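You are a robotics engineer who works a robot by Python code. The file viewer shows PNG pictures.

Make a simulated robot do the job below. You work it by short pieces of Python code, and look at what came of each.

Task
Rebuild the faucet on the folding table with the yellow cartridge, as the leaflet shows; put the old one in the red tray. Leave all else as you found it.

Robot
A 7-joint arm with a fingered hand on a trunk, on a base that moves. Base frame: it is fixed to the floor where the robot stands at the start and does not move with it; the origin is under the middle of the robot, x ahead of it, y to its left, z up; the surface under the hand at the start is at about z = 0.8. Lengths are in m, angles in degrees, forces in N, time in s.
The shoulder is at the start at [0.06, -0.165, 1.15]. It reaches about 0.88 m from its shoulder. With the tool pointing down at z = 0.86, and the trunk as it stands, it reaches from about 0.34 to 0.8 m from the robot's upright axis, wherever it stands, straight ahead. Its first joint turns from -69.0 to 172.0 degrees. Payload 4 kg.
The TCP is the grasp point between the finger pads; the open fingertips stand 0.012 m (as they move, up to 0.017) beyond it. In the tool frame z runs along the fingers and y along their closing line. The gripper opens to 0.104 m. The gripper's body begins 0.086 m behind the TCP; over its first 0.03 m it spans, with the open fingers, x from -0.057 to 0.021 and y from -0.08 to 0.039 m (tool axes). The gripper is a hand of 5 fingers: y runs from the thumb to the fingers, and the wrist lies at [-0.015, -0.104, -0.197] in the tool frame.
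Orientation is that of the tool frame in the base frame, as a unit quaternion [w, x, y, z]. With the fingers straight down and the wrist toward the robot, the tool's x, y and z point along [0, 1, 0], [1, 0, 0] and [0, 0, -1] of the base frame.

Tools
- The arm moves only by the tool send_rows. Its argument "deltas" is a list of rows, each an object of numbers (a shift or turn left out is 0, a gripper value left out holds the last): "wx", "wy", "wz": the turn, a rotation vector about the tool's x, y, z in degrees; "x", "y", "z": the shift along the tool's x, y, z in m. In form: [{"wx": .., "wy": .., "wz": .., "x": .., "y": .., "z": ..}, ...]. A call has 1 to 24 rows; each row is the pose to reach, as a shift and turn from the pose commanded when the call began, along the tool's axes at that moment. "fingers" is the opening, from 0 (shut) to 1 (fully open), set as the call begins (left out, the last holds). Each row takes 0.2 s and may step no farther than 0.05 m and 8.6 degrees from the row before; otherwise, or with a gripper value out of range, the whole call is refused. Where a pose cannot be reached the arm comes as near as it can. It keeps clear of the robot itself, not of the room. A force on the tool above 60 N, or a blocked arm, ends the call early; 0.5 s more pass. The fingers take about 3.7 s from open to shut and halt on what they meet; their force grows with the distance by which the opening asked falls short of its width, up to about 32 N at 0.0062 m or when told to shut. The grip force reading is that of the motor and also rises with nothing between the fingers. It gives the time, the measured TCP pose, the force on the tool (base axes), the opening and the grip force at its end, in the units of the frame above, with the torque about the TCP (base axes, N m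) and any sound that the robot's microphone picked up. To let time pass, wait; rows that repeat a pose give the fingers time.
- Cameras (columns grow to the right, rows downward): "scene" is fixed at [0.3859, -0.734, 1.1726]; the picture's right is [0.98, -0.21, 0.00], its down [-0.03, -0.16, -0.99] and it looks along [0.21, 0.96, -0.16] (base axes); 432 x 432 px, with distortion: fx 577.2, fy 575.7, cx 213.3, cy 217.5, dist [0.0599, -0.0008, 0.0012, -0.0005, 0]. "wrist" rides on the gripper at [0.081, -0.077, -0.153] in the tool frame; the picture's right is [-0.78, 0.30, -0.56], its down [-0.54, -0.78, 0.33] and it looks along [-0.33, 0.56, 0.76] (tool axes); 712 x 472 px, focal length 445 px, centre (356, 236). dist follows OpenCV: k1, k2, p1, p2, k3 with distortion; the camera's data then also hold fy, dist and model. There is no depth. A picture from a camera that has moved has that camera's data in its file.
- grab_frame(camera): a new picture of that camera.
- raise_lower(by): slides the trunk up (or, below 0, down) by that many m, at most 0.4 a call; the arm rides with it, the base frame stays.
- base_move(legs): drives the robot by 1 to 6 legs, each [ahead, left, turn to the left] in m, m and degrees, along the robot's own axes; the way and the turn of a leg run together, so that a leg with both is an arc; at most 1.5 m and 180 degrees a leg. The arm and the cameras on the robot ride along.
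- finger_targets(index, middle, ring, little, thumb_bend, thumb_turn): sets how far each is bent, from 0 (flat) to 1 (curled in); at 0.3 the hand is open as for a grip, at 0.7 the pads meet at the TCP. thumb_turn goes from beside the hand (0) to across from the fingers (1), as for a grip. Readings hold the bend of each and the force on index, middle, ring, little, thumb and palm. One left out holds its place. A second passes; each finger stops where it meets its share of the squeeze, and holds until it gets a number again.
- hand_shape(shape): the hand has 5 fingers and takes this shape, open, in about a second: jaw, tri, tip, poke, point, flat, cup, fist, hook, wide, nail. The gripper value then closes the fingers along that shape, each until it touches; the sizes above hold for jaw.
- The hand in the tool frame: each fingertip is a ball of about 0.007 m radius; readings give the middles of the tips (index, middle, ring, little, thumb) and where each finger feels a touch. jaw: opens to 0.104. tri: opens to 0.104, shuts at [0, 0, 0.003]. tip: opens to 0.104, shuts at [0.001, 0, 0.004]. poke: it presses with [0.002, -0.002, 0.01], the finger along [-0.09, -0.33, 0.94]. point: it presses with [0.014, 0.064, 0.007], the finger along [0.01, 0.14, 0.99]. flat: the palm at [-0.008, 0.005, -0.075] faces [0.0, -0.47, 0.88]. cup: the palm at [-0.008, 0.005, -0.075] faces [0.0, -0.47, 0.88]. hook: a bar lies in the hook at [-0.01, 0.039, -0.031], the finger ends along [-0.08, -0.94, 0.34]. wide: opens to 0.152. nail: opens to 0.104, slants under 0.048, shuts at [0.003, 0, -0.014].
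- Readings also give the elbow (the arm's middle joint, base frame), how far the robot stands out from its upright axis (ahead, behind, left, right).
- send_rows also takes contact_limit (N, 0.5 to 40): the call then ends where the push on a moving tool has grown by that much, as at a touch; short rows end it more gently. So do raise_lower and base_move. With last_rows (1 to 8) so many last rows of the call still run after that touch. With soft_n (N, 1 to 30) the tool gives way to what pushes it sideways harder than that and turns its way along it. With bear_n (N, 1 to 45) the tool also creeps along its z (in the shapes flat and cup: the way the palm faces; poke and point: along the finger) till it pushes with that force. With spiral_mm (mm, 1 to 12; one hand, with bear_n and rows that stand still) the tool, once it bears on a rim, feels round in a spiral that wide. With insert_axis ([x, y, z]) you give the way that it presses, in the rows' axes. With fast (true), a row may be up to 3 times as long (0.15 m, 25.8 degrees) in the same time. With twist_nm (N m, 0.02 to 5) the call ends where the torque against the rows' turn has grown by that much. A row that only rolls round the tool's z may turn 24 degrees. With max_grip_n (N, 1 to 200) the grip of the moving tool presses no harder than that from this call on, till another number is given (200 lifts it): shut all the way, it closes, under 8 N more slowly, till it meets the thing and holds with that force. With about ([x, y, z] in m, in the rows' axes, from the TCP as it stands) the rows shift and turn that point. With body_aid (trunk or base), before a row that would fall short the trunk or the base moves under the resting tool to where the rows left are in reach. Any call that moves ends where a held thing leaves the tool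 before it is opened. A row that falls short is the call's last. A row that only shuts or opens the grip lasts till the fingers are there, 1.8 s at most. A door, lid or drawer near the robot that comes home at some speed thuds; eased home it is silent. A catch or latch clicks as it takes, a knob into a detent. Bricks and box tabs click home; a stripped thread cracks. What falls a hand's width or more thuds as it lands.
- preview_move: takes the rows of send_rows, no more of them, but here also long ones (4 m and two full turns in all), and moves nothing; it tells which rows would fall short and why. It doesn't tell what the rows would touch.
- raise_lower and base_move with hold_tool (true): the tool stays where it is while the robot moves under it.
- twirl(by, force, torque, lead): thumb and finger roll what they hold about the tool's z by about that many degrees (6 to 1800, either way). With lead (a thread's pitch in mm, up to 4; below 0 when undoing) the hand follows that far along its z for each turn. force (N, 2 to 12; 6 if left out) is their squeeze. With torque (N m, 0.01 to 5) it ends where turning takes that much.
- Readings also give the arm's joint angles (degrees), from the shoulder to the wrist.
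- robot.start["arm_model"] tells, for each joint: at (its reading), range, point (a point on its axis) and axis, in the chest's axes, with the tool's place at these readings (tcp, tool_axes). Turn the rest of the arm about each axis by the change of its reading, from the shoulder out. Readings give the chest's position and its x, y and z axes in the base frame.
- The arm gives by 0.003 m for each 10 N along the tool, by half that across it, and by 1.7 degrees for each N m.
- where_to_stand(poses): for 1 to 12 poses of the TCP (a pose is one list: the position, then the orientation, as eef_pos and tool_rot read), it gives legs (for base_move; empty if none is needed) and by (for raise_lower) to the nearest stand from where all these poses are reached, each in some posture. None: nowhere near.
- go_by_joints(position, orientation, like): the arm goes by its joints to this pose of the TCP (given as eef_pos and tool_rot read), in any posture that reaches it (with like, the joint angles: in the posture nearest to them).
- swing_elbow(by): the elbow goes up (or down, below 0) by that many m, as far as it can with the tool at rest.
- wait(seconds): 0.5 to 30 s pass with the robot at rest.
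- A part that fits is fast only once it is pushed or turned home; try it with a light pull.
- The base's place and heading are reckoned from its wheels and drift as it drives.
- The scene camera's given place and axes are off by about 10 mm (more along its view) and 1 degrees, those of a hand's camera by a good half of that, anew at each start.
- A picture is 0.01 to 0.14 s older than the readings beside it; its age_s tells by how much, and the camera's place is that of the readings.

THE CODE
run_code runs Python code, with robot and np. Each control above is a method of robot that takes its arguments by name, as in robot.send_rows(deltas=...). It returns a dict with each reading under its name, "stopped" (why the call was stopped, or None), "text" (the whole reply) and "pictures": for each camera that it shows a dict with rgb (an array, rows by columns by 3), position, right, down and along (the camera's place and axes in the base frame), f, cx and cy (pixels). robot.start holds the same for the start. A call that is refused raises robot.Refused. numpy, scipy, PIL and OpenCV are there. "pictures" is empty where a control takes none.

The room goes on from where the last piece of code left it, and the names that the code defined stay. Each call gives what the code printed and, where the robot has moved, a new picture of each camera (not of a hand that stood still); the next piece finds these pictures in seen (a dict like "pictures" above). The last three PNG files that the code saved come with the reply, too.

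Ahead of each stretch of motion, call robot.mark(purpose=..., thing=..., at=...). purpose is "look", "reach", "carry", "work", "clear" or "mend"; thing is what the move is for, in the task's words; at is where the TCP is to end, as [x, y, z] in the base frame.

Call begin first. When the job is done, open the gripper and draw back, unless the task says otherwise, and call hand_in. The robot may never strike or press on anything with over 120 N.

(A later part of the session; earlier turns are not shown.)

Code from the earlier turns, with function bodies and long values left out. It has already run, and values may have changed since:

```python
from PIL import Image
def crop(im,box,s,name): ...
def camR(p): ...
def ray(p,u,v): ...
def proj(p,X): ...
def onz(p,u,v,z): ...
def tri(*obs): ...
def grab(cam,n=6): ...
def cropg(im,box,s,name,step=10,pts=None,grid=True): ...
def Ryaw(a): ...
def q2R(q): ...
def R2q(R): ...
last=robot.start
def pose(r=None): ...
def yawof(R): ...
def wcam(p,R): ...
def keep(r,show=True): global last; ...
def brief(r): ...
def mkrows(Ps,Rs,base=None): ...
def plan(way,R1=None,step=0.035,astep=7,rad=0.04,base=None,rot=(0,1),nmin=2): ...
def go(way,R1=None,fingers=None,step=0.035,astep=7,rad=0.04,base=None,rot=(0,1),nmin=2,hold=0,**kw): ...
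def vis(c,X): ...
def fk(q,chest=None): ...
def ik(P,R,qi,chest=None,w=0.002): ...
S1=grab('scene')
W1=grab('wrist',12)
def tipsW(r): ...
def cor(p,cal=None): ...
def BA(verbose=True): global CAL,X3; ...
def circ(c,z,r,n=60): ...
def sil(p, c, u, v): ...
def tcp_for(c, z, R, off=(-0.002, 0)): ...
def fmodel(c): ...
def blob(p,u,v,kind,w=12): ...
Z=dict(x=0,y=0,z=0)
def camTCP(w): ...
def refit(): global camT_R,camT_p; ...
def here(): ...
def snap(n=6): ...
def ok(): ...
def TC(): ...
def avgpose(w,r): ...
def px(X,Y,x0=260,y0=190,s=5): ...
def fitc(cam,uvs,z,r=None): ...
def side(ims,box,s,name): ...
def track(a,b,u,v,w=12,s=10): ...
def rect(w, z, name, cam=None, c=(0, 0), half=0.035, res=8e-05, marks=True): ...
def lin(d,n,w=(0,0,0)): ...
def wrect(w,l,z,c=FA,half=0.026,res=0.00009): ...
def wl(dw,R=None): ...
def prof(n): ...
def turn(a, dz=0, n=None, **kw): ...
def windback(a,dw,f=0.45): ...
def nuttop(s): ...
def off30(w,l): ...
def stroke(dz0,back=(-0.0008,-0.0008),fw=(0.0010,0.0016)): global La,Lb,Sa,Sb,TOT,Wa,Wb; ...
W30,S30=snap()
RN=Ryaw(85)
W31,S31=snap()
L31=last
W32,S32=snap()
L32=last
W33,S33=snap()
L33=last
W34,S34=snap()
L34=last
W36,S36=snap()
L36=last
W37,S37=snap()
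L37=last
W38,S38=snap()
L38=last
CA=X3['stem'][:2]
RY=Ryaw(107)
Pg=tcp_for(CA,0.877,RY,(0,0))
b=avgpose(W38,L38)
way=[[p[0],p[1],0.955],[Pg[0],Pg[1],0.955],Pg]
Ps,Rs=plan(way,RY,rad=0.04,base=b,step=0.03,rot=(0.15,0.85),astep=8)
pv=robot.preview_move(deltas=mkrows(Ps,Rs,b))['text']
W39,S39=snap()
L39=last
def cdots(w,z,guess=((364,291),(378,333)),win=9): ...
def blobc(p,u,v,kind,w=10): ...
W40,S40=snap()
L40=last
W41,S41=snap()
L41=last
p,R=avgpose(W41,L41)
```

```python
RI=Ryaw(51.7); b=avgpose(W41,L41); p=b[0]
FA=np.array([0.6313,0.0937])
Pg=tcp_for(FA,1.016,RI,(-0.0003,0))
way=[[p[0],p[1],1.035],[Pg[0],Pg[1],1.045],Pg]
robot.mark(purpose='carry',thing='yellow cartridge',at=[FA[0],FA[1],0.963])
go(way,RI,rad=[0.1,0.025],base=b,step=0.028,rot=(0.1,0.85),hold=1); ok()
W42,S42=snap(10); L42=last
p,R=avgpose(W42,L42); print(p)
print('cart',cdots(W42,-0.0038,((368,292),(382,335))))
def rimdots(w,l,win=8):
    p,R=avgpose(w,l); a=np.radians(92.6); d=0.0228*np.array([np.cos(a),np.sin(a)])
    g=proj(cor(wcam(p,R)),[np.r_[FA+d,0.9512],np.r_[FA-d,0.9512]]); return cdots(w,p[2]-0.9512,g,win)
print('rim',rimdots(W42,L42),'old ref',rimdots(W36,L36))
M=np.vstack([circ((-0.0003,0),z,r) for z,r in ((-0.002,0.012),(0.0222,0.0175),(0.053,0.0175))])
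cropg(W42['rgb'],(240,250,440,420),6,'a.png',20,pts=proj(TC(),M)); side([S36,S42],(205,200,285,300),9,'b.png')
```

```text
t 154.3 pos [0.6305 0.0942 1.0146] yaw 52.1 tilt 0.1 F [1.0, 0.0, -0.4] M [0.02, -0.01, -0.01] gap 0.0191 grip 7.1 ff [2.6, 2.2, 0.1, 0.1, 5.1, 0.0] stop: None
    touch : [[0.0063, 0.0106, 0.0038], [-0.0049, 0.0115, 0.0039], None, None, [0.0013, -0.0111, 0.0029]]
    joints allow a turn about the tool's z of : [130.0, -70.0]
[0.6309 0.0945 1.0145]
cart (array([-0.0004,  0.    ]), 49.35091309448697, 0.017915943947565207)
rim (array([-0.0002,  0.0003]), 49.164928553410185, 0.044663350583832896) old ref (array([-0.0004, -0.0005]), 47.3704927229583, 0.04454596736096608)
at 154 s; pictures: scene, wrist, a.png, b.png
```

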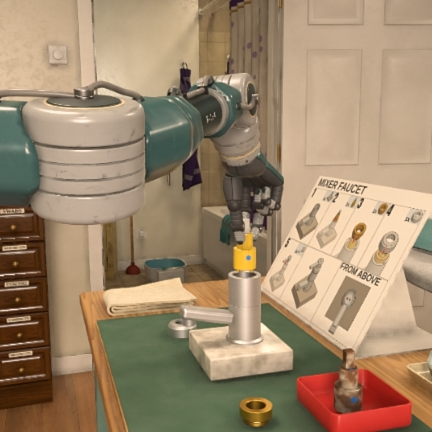

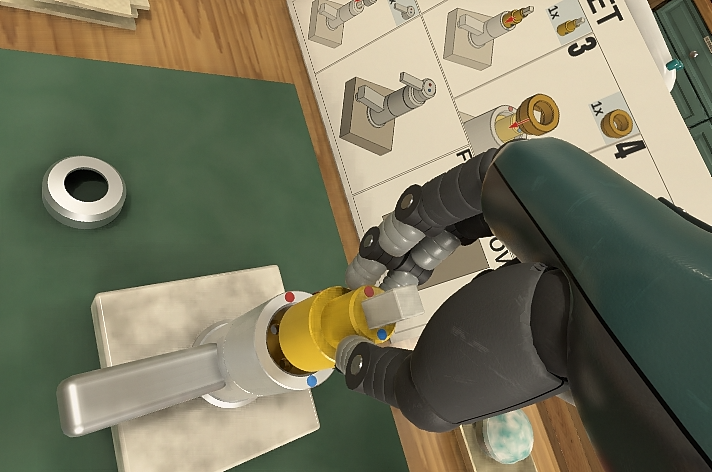

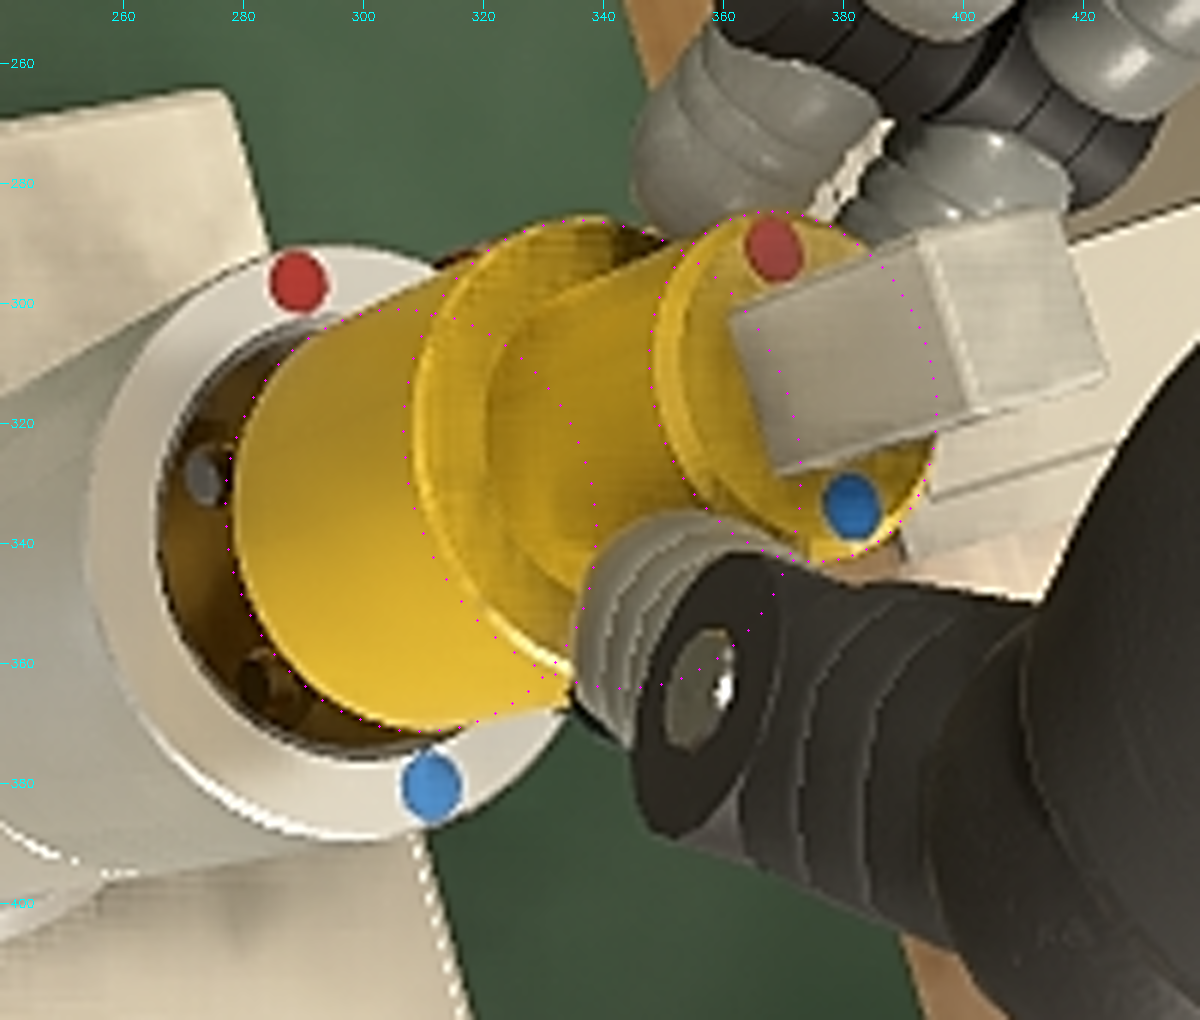

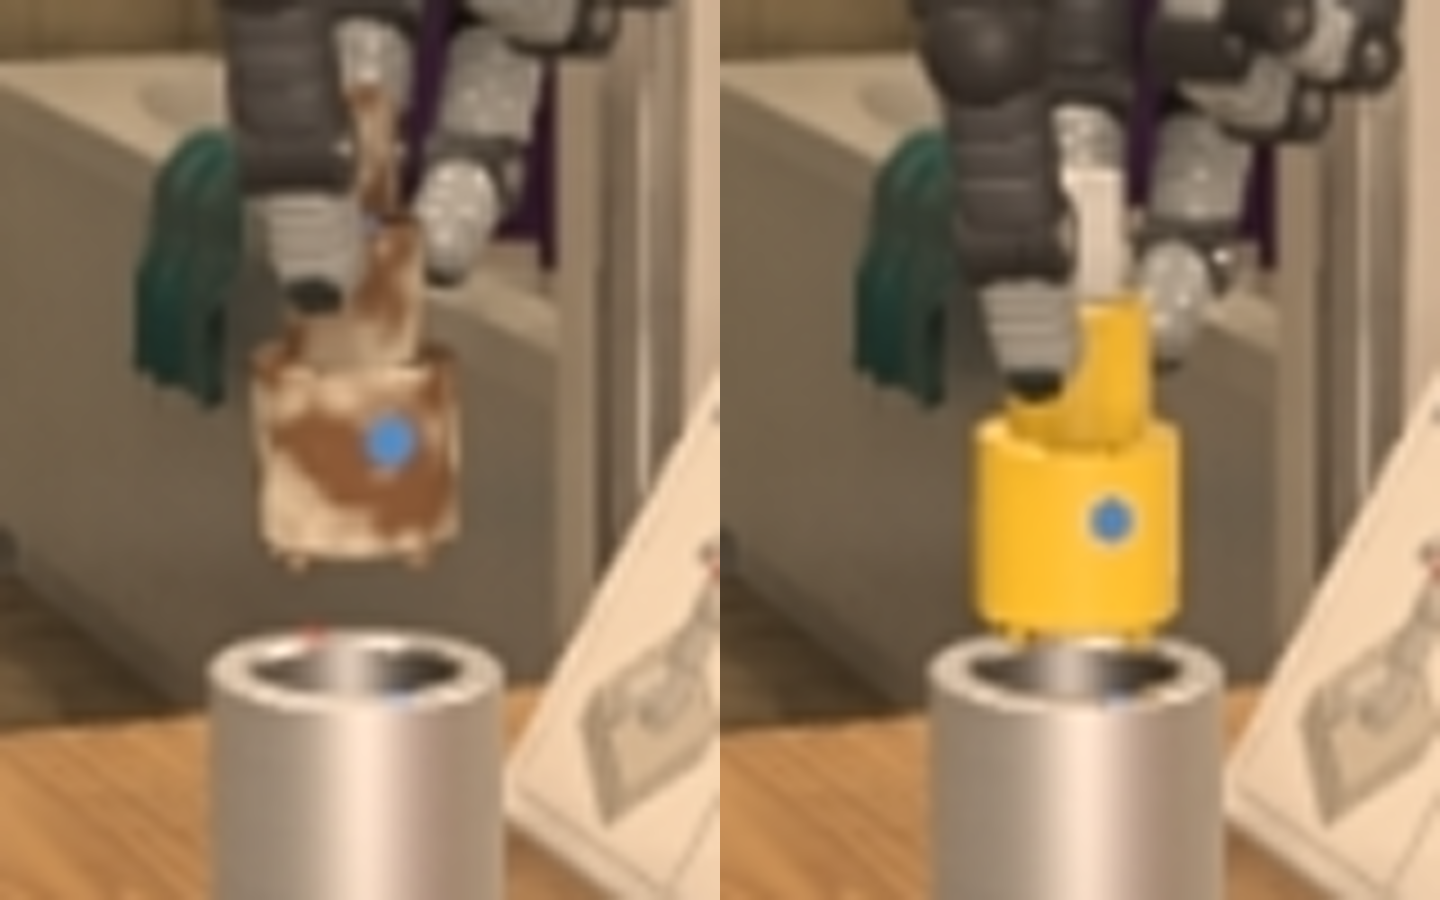

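```python
robot.mark(purpose='work',thing='yellow cartridge',at=[FA[0],FA[1],0.963])
zs=[0.003,0.007,0.011,0.015,0.020,0.025,0.030,0.035,0.040,0.044,0.047,0.049,0.051,0.053,0.055,0.057]
keep(robot.send_rows(deltas=[wl([0,0,-z]) for z in zs],contact_limit=4))
W43,S43=snap(10); L43=last
p,R=avgpose(W43,L43); print(p)
print('cart',cdots(W43,-0.0038,((368,292),(382,335))))
side([W34,W43],(260,190,480,430),4,'a.png'); side([S34,S43],(205,220,285,300),9,'b.png')
```

```text
t 157.9 pos [0.6306 0.0929 0.9651] yaw 52.1 tilt 0.1 F [-1.6, 0.9, 0.9] M [0.01, 0.01, 0.01] gap 0.0177 grip 7.4 ff [3.5, 2.6, 0.0, 0.0, 5.8, 0.0] stop: stopped in row 16: the force on the tool changed by as much as was asked; the commanded pose now lies on the row's line, as far along as the tool got
    touch : [[0.0056, 0.0108, 0.0039], [-0.0059, 0.0105, 0.0042], None, None, [0.0014, -0.0115, 0.0032]]
    joints allow a turn about the tool's z of : [130.0, -60.0]
    stopped in row 16 : the force on the tool changed by as much as was asked; the commanded pose now lies on the row's line, as far along as the tool got
[0.6306 0.0929 0.9651]
cart (array([-0.0003, -0.0001]), 50.23185501753706, 0.01790775372104064)
at 158 s; pictures: scene, wrist, a.png, b.png
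```

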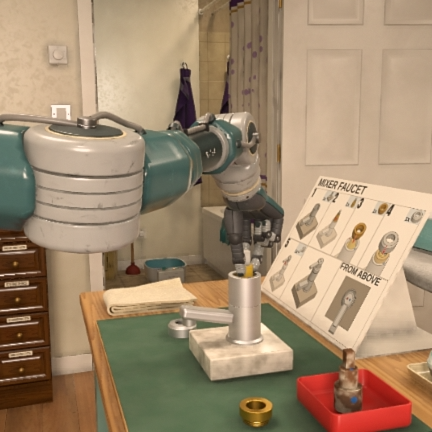

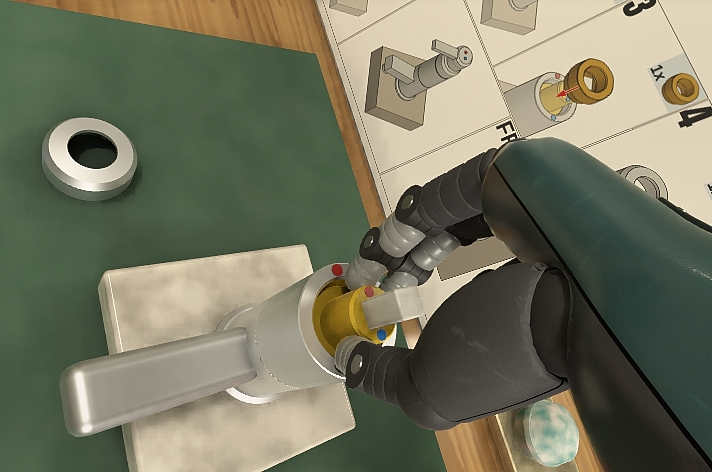

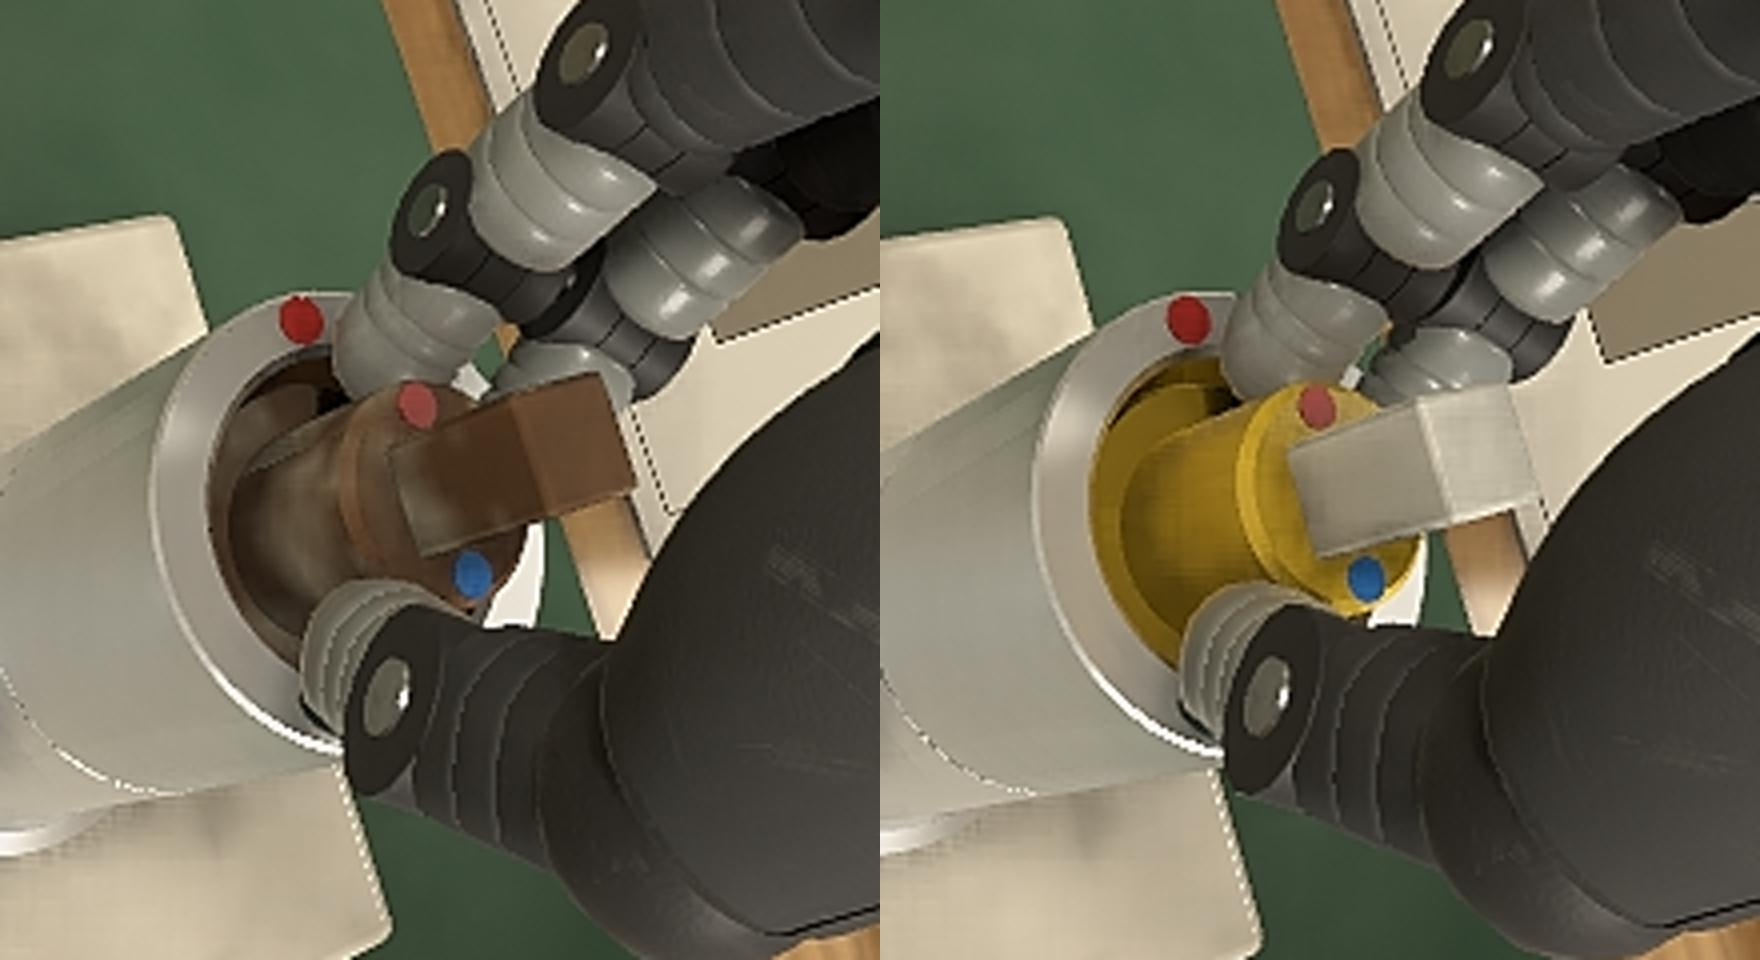

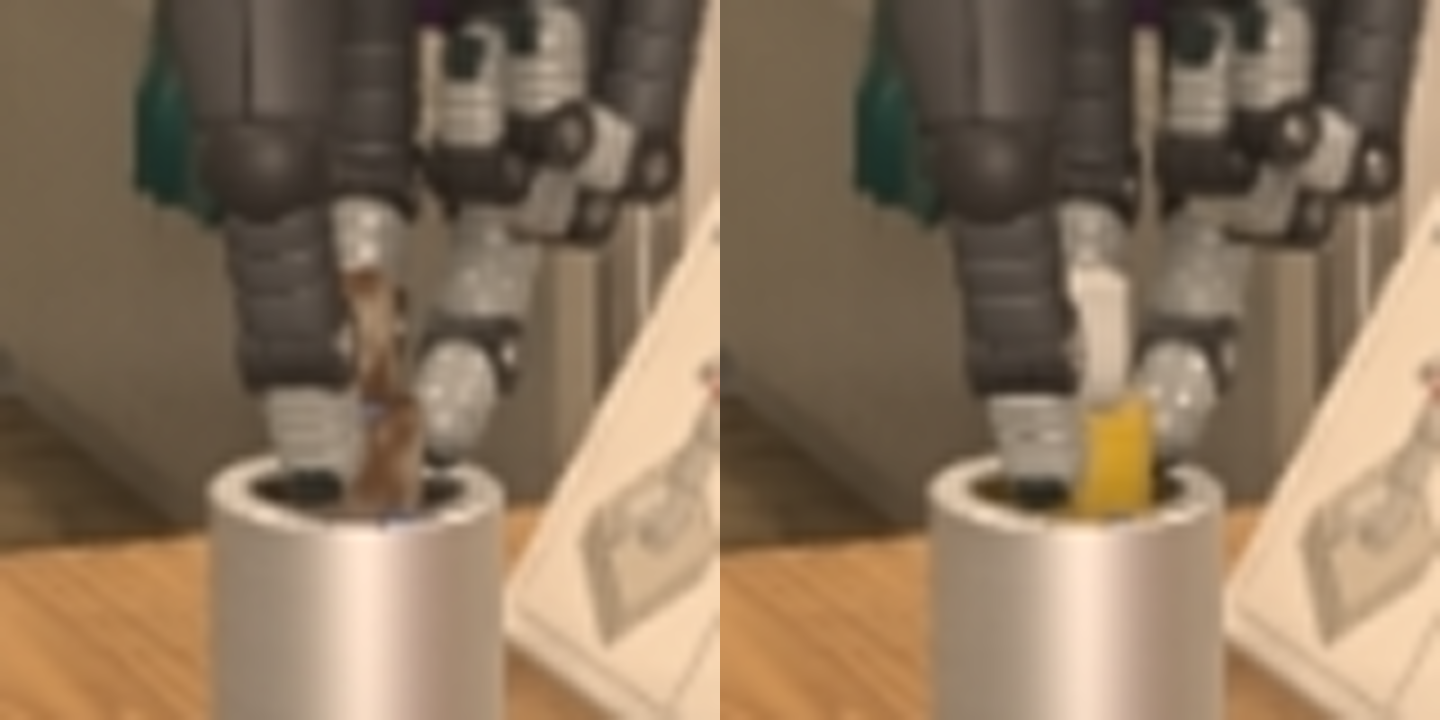

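```python
keep(robot.send_rows(deltas=[wl([-0.0006,0.0004,-z]) for z in (0,0.001,0.002,0.003,0.004,0.005,0.006)],fingers=0.08,max_grip_n=14,contact_limit=8))
W44,S44=snap(10); L44=last
p,R=avgpose(W44,L44); print(p)
print('cart',cdots(W44,-0.0038,((368,292),(382,335))))
for w,g in ((W34,(364,291)),(W43,(369,291)),(W44,(369,291))): print(np.subtract(blobc(w,*g,'r',9),blobc(w,336,270,'r',9)))
side([W34,W44],(260,190,480,430),4,'a.png'); side([S34,S44],(205,220,285,300),9,'b.png')
```

```text
t 160.1 pos [0.6309 0.0944 0.9647] yaw 52.1 tilt 0.3 F [1.4, 0.5, 1.8] M [0.02, -0.01, 0.01] gap 0.0167 grip 14.3 ff [7.0, 5.5, 0.0, 0.0, 13.5, 0.0] stop: stopped in row 7: the force on the tool changed by as much as was asked; the commanded pose now lies on the row's line, as far along as the tool got
    touch : [[0.0066, 0.0098, 0.004], [-0.0075, 0.0108, 0.0027], None, None, [-0.0004, -0.0108, 0.0029]]
    joints allow a turn about the tool's z of : [130.0, -70.0]
    stopped in row 7 : the force on the tool changed by as much as was asked; the commanded pose now lies on the row's line, as far along as the tool got
[0.6304 0.0941 0.9649]
cart (array([-0.001 ,  0.0002]), 48.49369929185688, 0.01792928166704783)
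[29.1546 21.2371]
[32.2193 21.7708]
[29.991  20.1329]
at 160 s; pictures: scene, wrist, a.png, b.png
```

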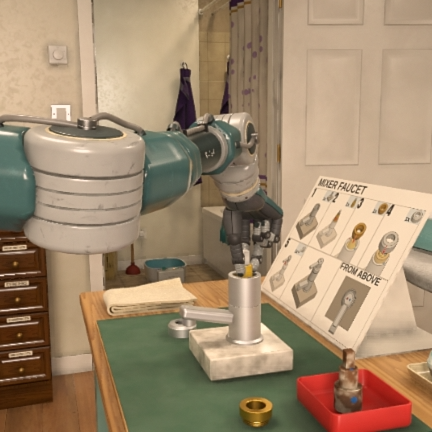

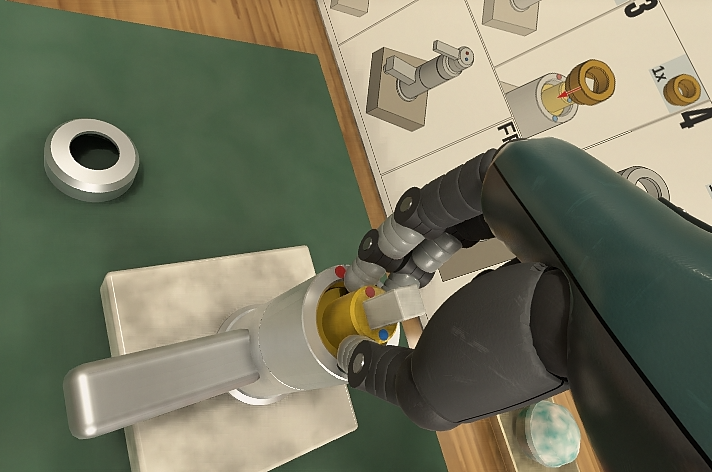

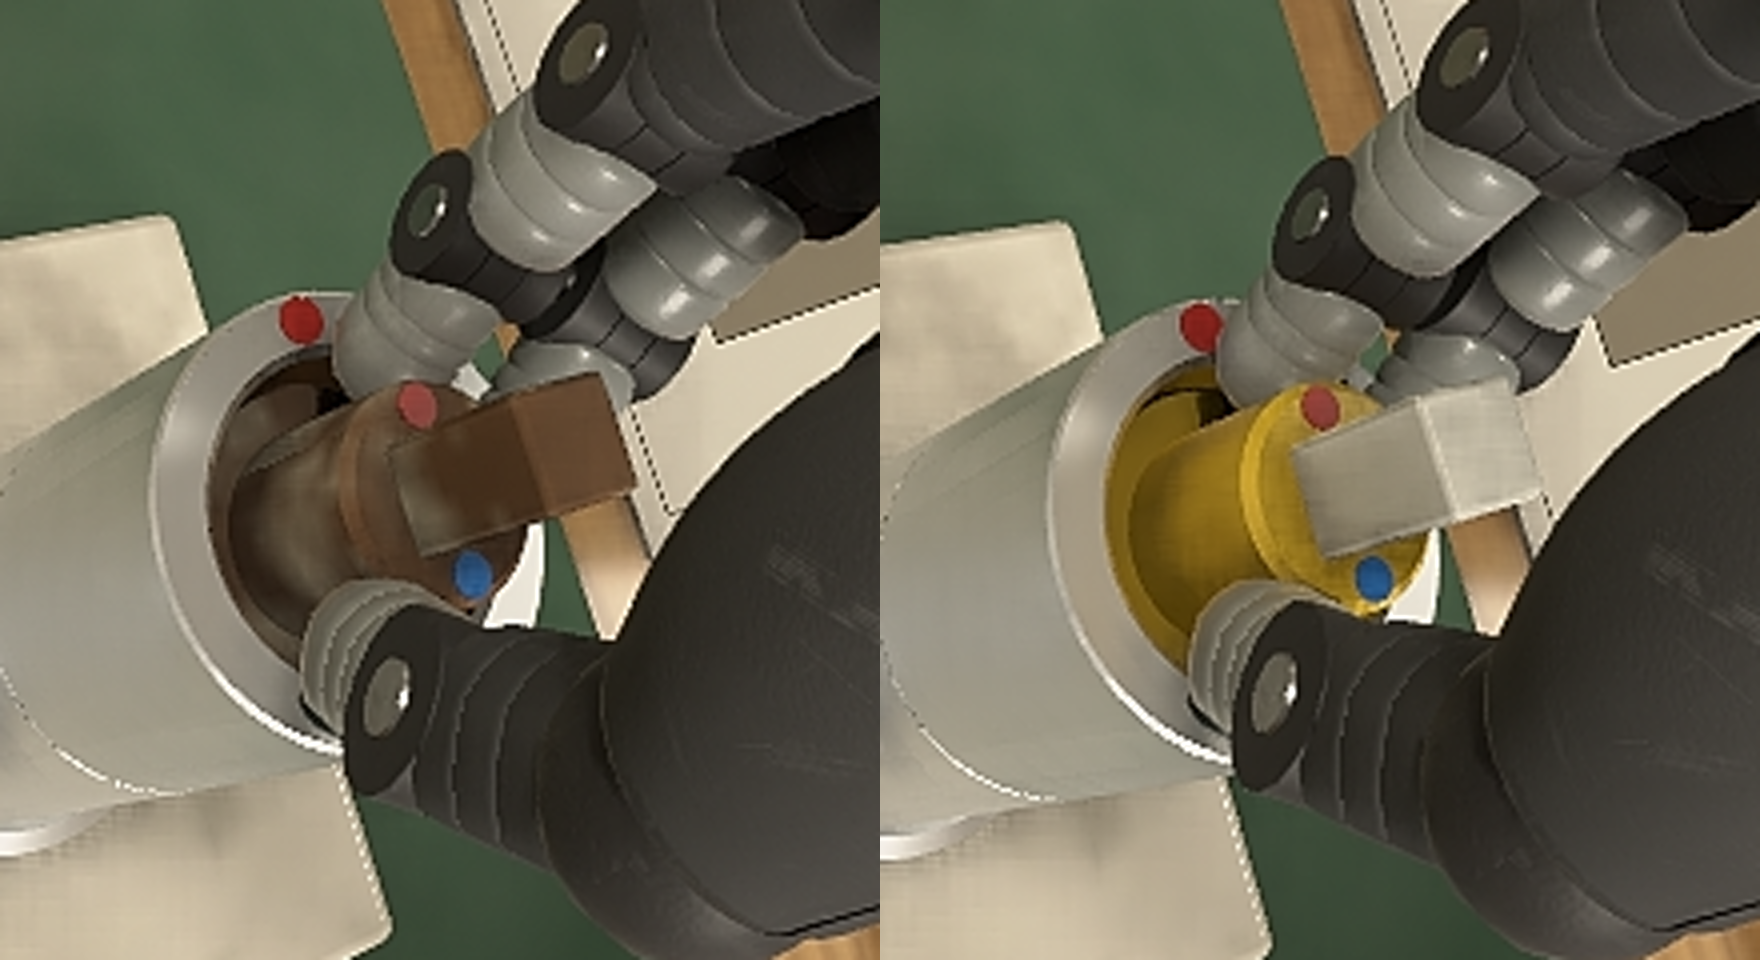

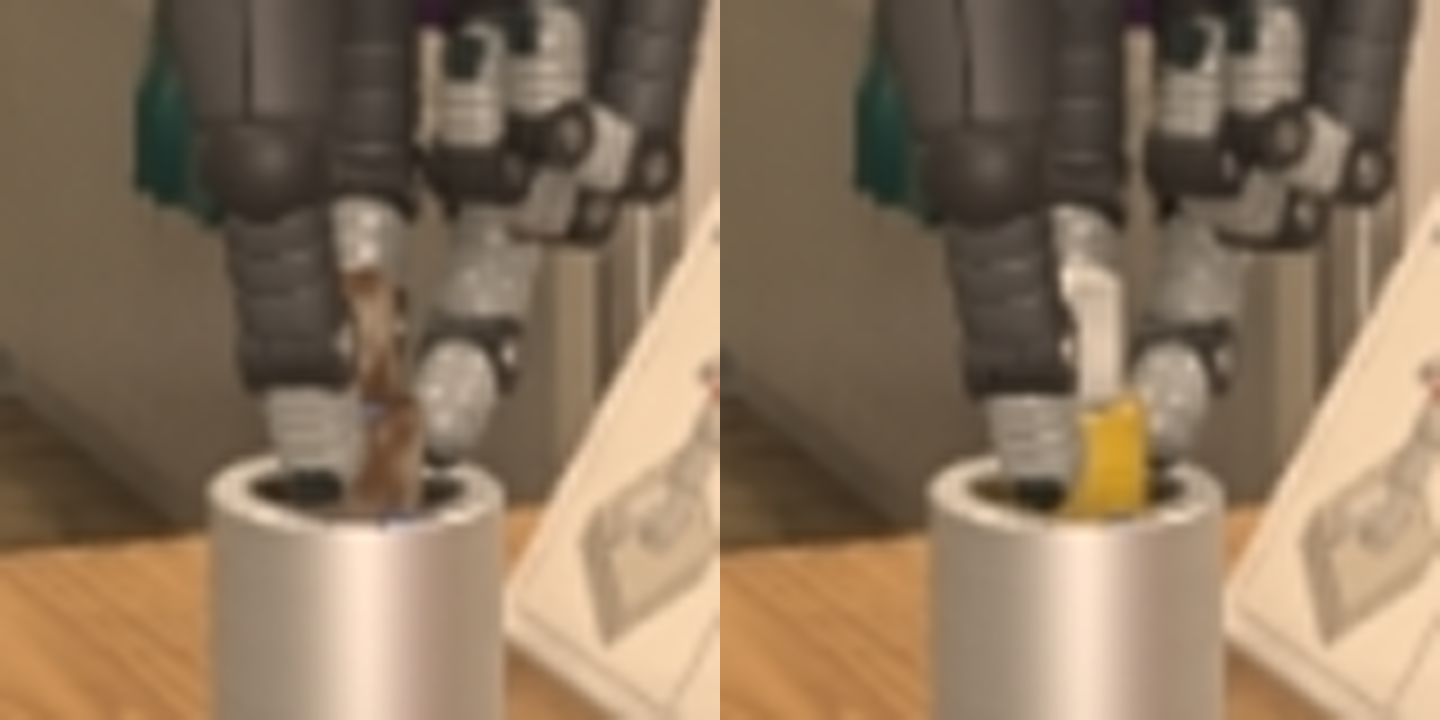

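```python
robot.mark(purpose='clear',thing='yellow cartridge',at=[FA[0],FA[1],1.02])
keep(robot.send_rows(deltas=[Z],fingers=0.36))
W45,S45=snap(); L45=last
b=avgpose(W45,L45); p=b[0]
pn,Rn=avgpose(W32,L32)
_=rect(W32,pn[2]-0.8305,'c.png')
Pg=np.array([pn[0],pn[1],0.838])
way=[[p[0],p[1],1.04],[Pg[0],Pg[1],1.02],Pg]
robot.mark(purpose='reach',thing='brass nut',at=[pn[0],pn[1],0.829])
go(way,RN,fingers=0.52,rad=[0.03,0.09],base=b,step=0.035,rot=(0.15,0.85)); ok()
W46,S46=snap(10); L46=last
p,R=avgpose(W46,L46); print(p,pn)
_=rect(W46,p[2]-0.8305,'a.png')
side([S33,S45],(205,220,285,300),9,'b.png')
```

```text
t 162.4 pos [0.629  0.0948 0.9632] yaw 52.1 tilt 0.2 F [0.6, -0.8, 1.8] M [0.01, -0.05, -0.03] gap 0.0388 grip 0.0 ff [0.0, 1.9, 0.0, 0.0, 0.1, 0.0] stop: None
    mean force : [0.06, -0.34, 1.37]
    touch : [None, [-0.0065, 0.0243, 0.0108], None, None, None]
    joints allow a turn about the tool's z of : [130.0, -70.0]
t 166.5 pos [ 0.5905 -0.0931  0.8383] yaw 84.6 tilt 0.4 F [0.2, -0.5, 0.7] M [-0.01, -0.02, 0.03] gap 0.0536 grip 0.0 ff [0.0, 0.0, 0.0, 0.0, 0.1, 0.1] stop: None
    joints allow a turn about the tool's z of : [220.0, -110.0]
[ 0.591  -0.0938  0.8383] [ 0.5923 -0.0926  0.83  ]
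at 166 s; pictures: scene, wrist, c.png, a.png, b.png
```

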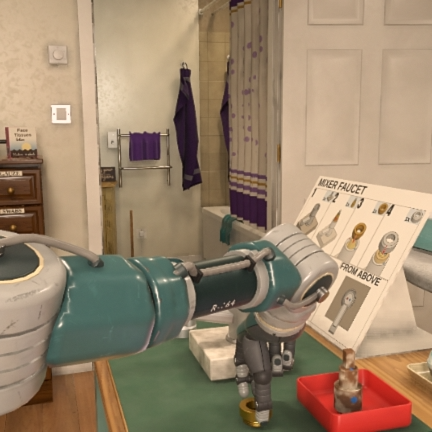

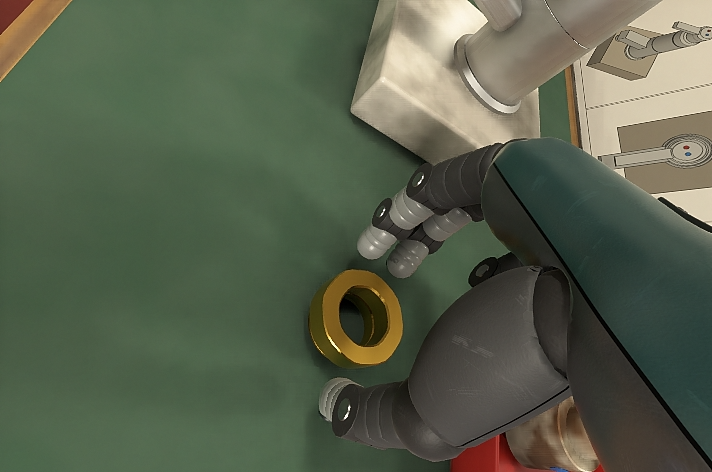

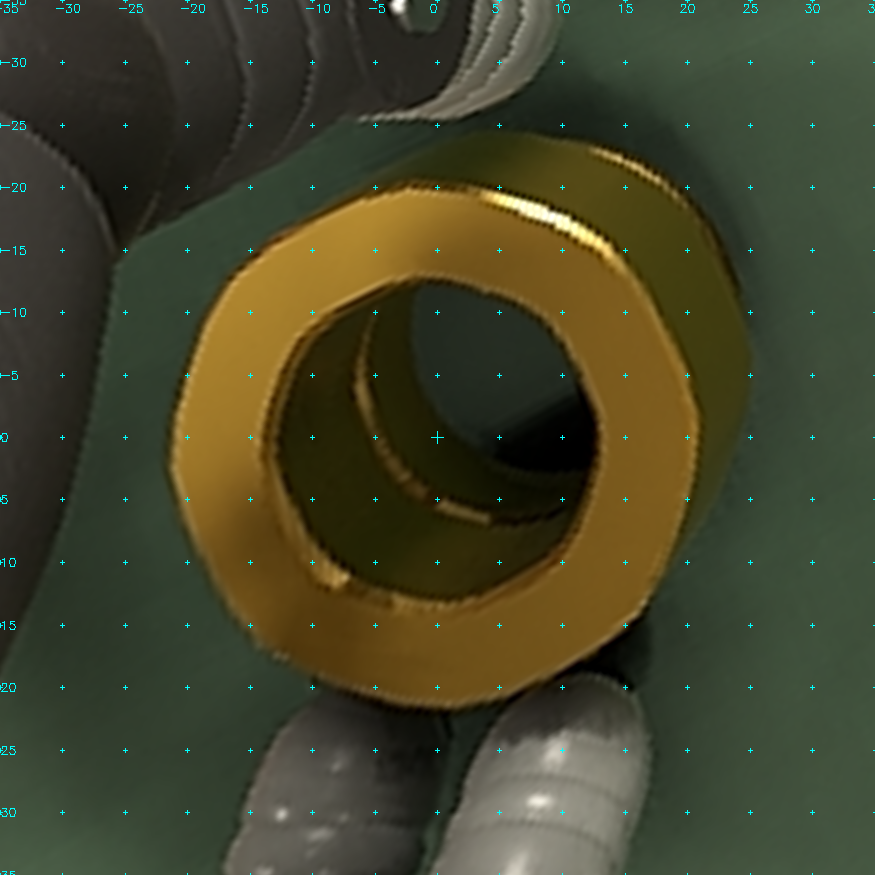

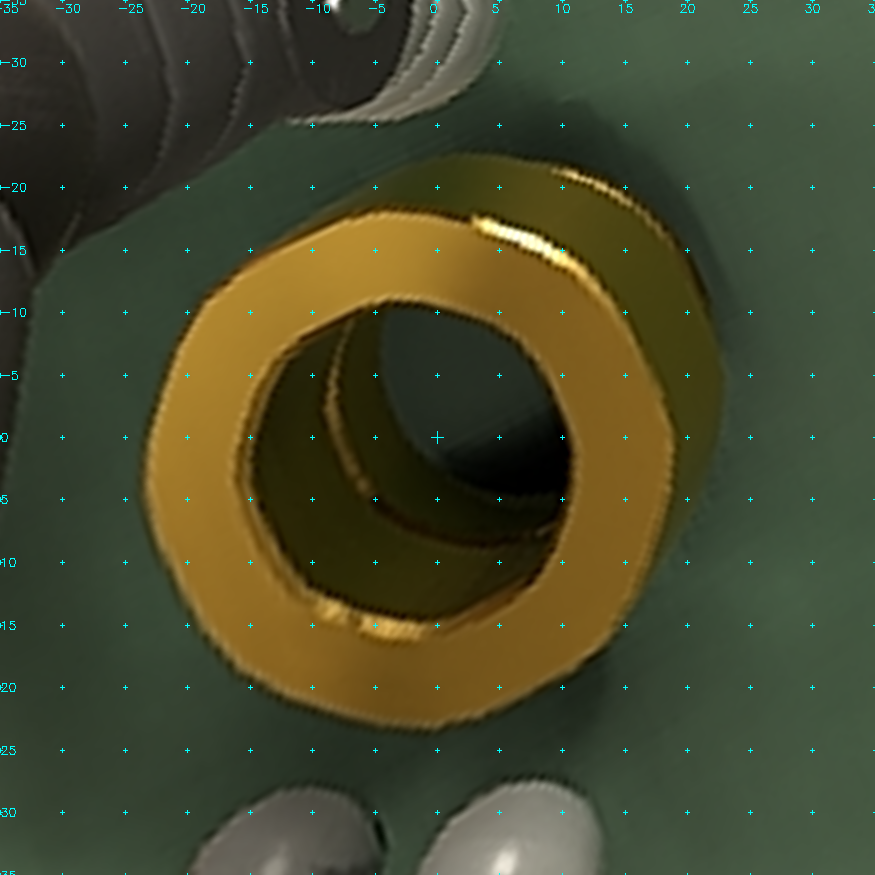

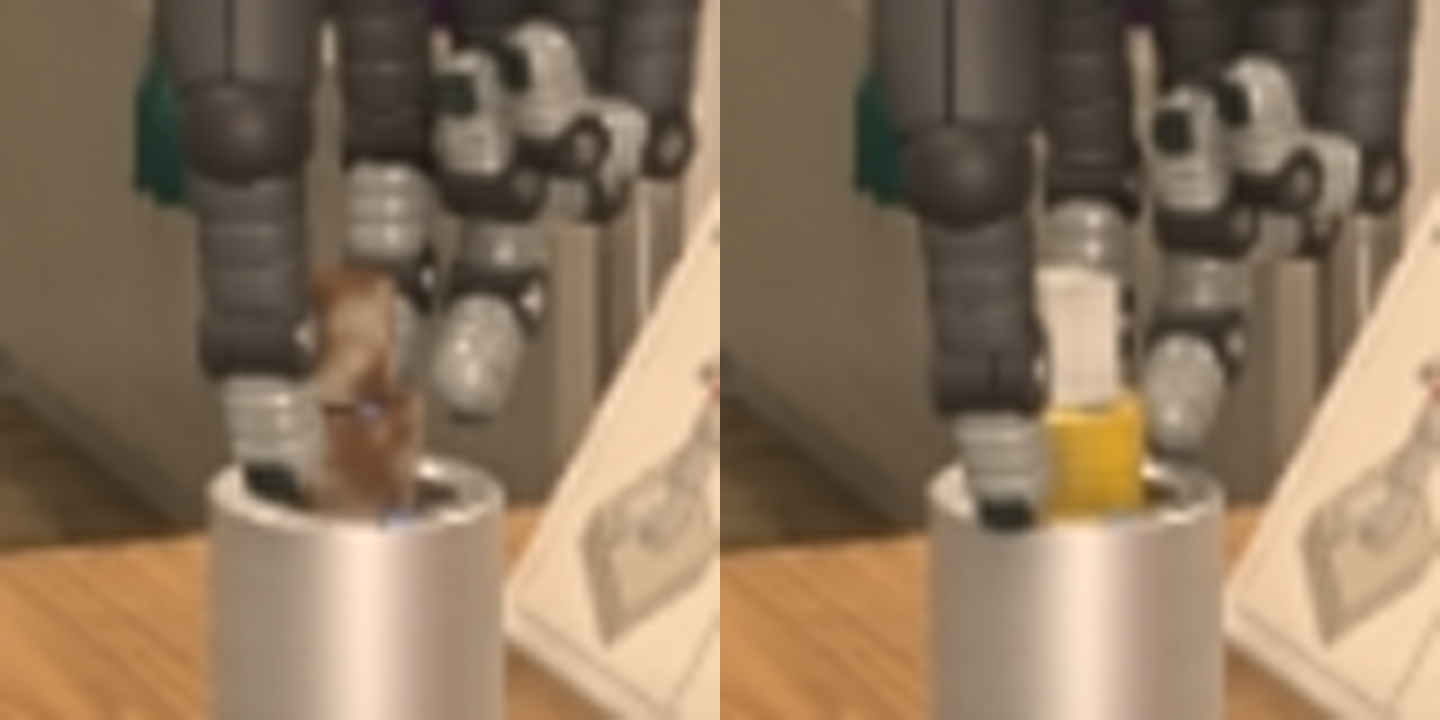

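```python
keep(robot.send_rows(deltas=lin((-0.0019,0.0022,0.0085),3),fingers=0.43)); ok()
W47,S47=snap(); L47=last
p,R=avgpose(W47,L47); print(p)
_=rect(W47,p[2]-0.8305,'a.png')
```

```text
t 167.5 pos [ 0.5936 -0.0899  0.8305] yaw 84.5 tilt 0.5 F [-0.2, -0.3, 0.0] M [-0.01, 0.01, -0.02] gap 0.044 grip 0.0 ff [0.1, 0.0, 0.1, 0.0, 0.0, 0.0] stop: None
    joints allow a turn about the tool's z of : [220.0, -110.0]
[ 0.5941 -0.0909  0.8302]
at 167 s; pictures: scene, wrist, a.png
```

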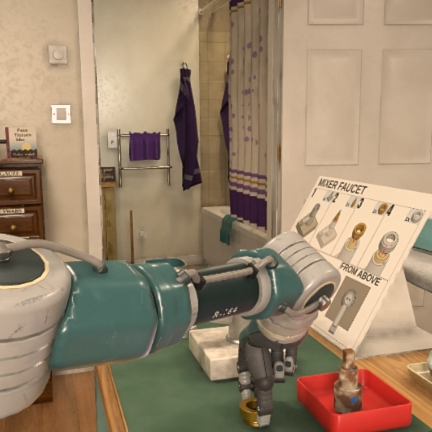

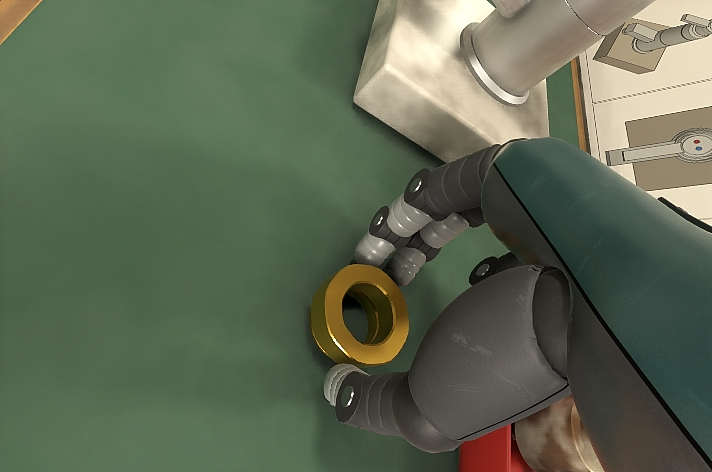

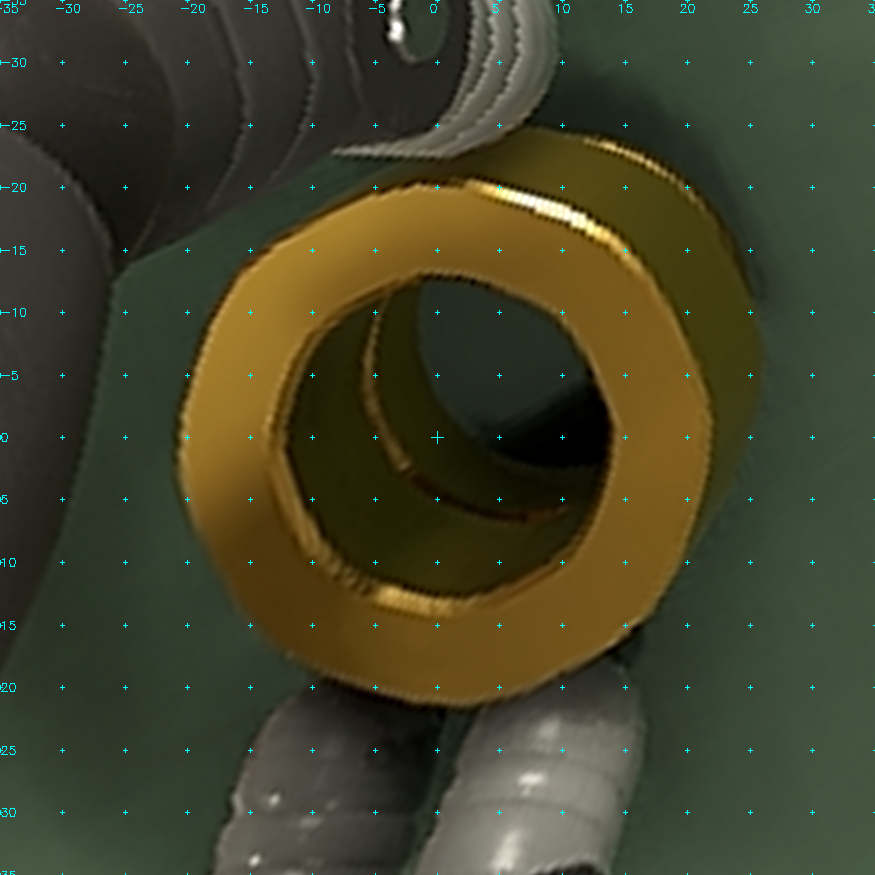

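```python
keep(robot.send_rows(deltas=[dict(x=0.0006,z=0.0005)]*6,fingers=0.28,max_grip_n=7)); print(last['fingertips'])
W48,S48=snap(); L48=last
ff=last['finger forces']; assert min(ff[0],ff[1])>0.8 and ff[4]>3
RS=Ryaw(105); b=avgpose(W48,L48); p=b[0]
Pg=tcp_for(FA,1.014,RS,(0,0))
way=[[p[0],p[1],1.03],[Pg[0],Pg[1],1.045],Pg]
robot.mark(purpose='carry',thing='brass nut',at=[FA[0],FA[1],0.968])
go(way,RS,rad=[0.1,0.025],base=b,step=0.028,rot=(0.1,0.85),hold=1); ok()
W49,S49=snap(10); L49=last
p,R=avgpose(W49,L49); print(p)
a=np.hstack([rect(W49,-0.0008,None),rect(W49,p[2]-0.9512,None)]); Image.fromarray(a).save('a.png')
side([S30,S49],(205,200,285,300),9,'b.png')
```

```text
t 169.4 pos [ 0.5937 -0.0902  0.8302] yaw 84.6 tilt 0.4 F [0.5, 0.1, 1.6] M [0.02, 0.03, 0.0] gap 0.0351 grip 5.0 ff [3.5, 1.3, 0.0, 0.0, 4.7, 0.0] stop: None
    mean force : [0.24, 0.07, 0.77]
    touch : [[0.008, 0.0203, 0.0038], [-0.0057, 0.0182, 0.0042], None, None, [0.0007, -0.021, 0.0036]]
    joints allow a turn about the tool's z of : [220.0, -110.0]
[[0.0094, 0.025, 0.0039], [-0.0094, 0.0228, 0.0044], [-0.0255, -0.0051, -0.0638], [-0.0361, -0.0055, -0.0681], [0.0008, -0.0266, 0.0029]]
t 174.1 pos [0.6313 0.0952 1.0151] yaw 104.9 tilt 0.2 F [0.0, 0.3, -1.1] M [0.01, -0.02, 0.02] gap 0.0338 grip 7.1 ff [4.5, 1.7, 0.0, 0.0, 6.1, 0.0] stop: None
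    touch : [[0.0075, 0.0197, 0.0035], [-0.0062, 0.018, 0.0045], None, None, [-0.0002, -0.0204, 0.0024]]
    joints allow a turn about the tool's z of : [190.0, -10.0]
[0.6309 0.0952 1.0147]
at 174 s; pictures: scene, wrist, a.png, b.png
```

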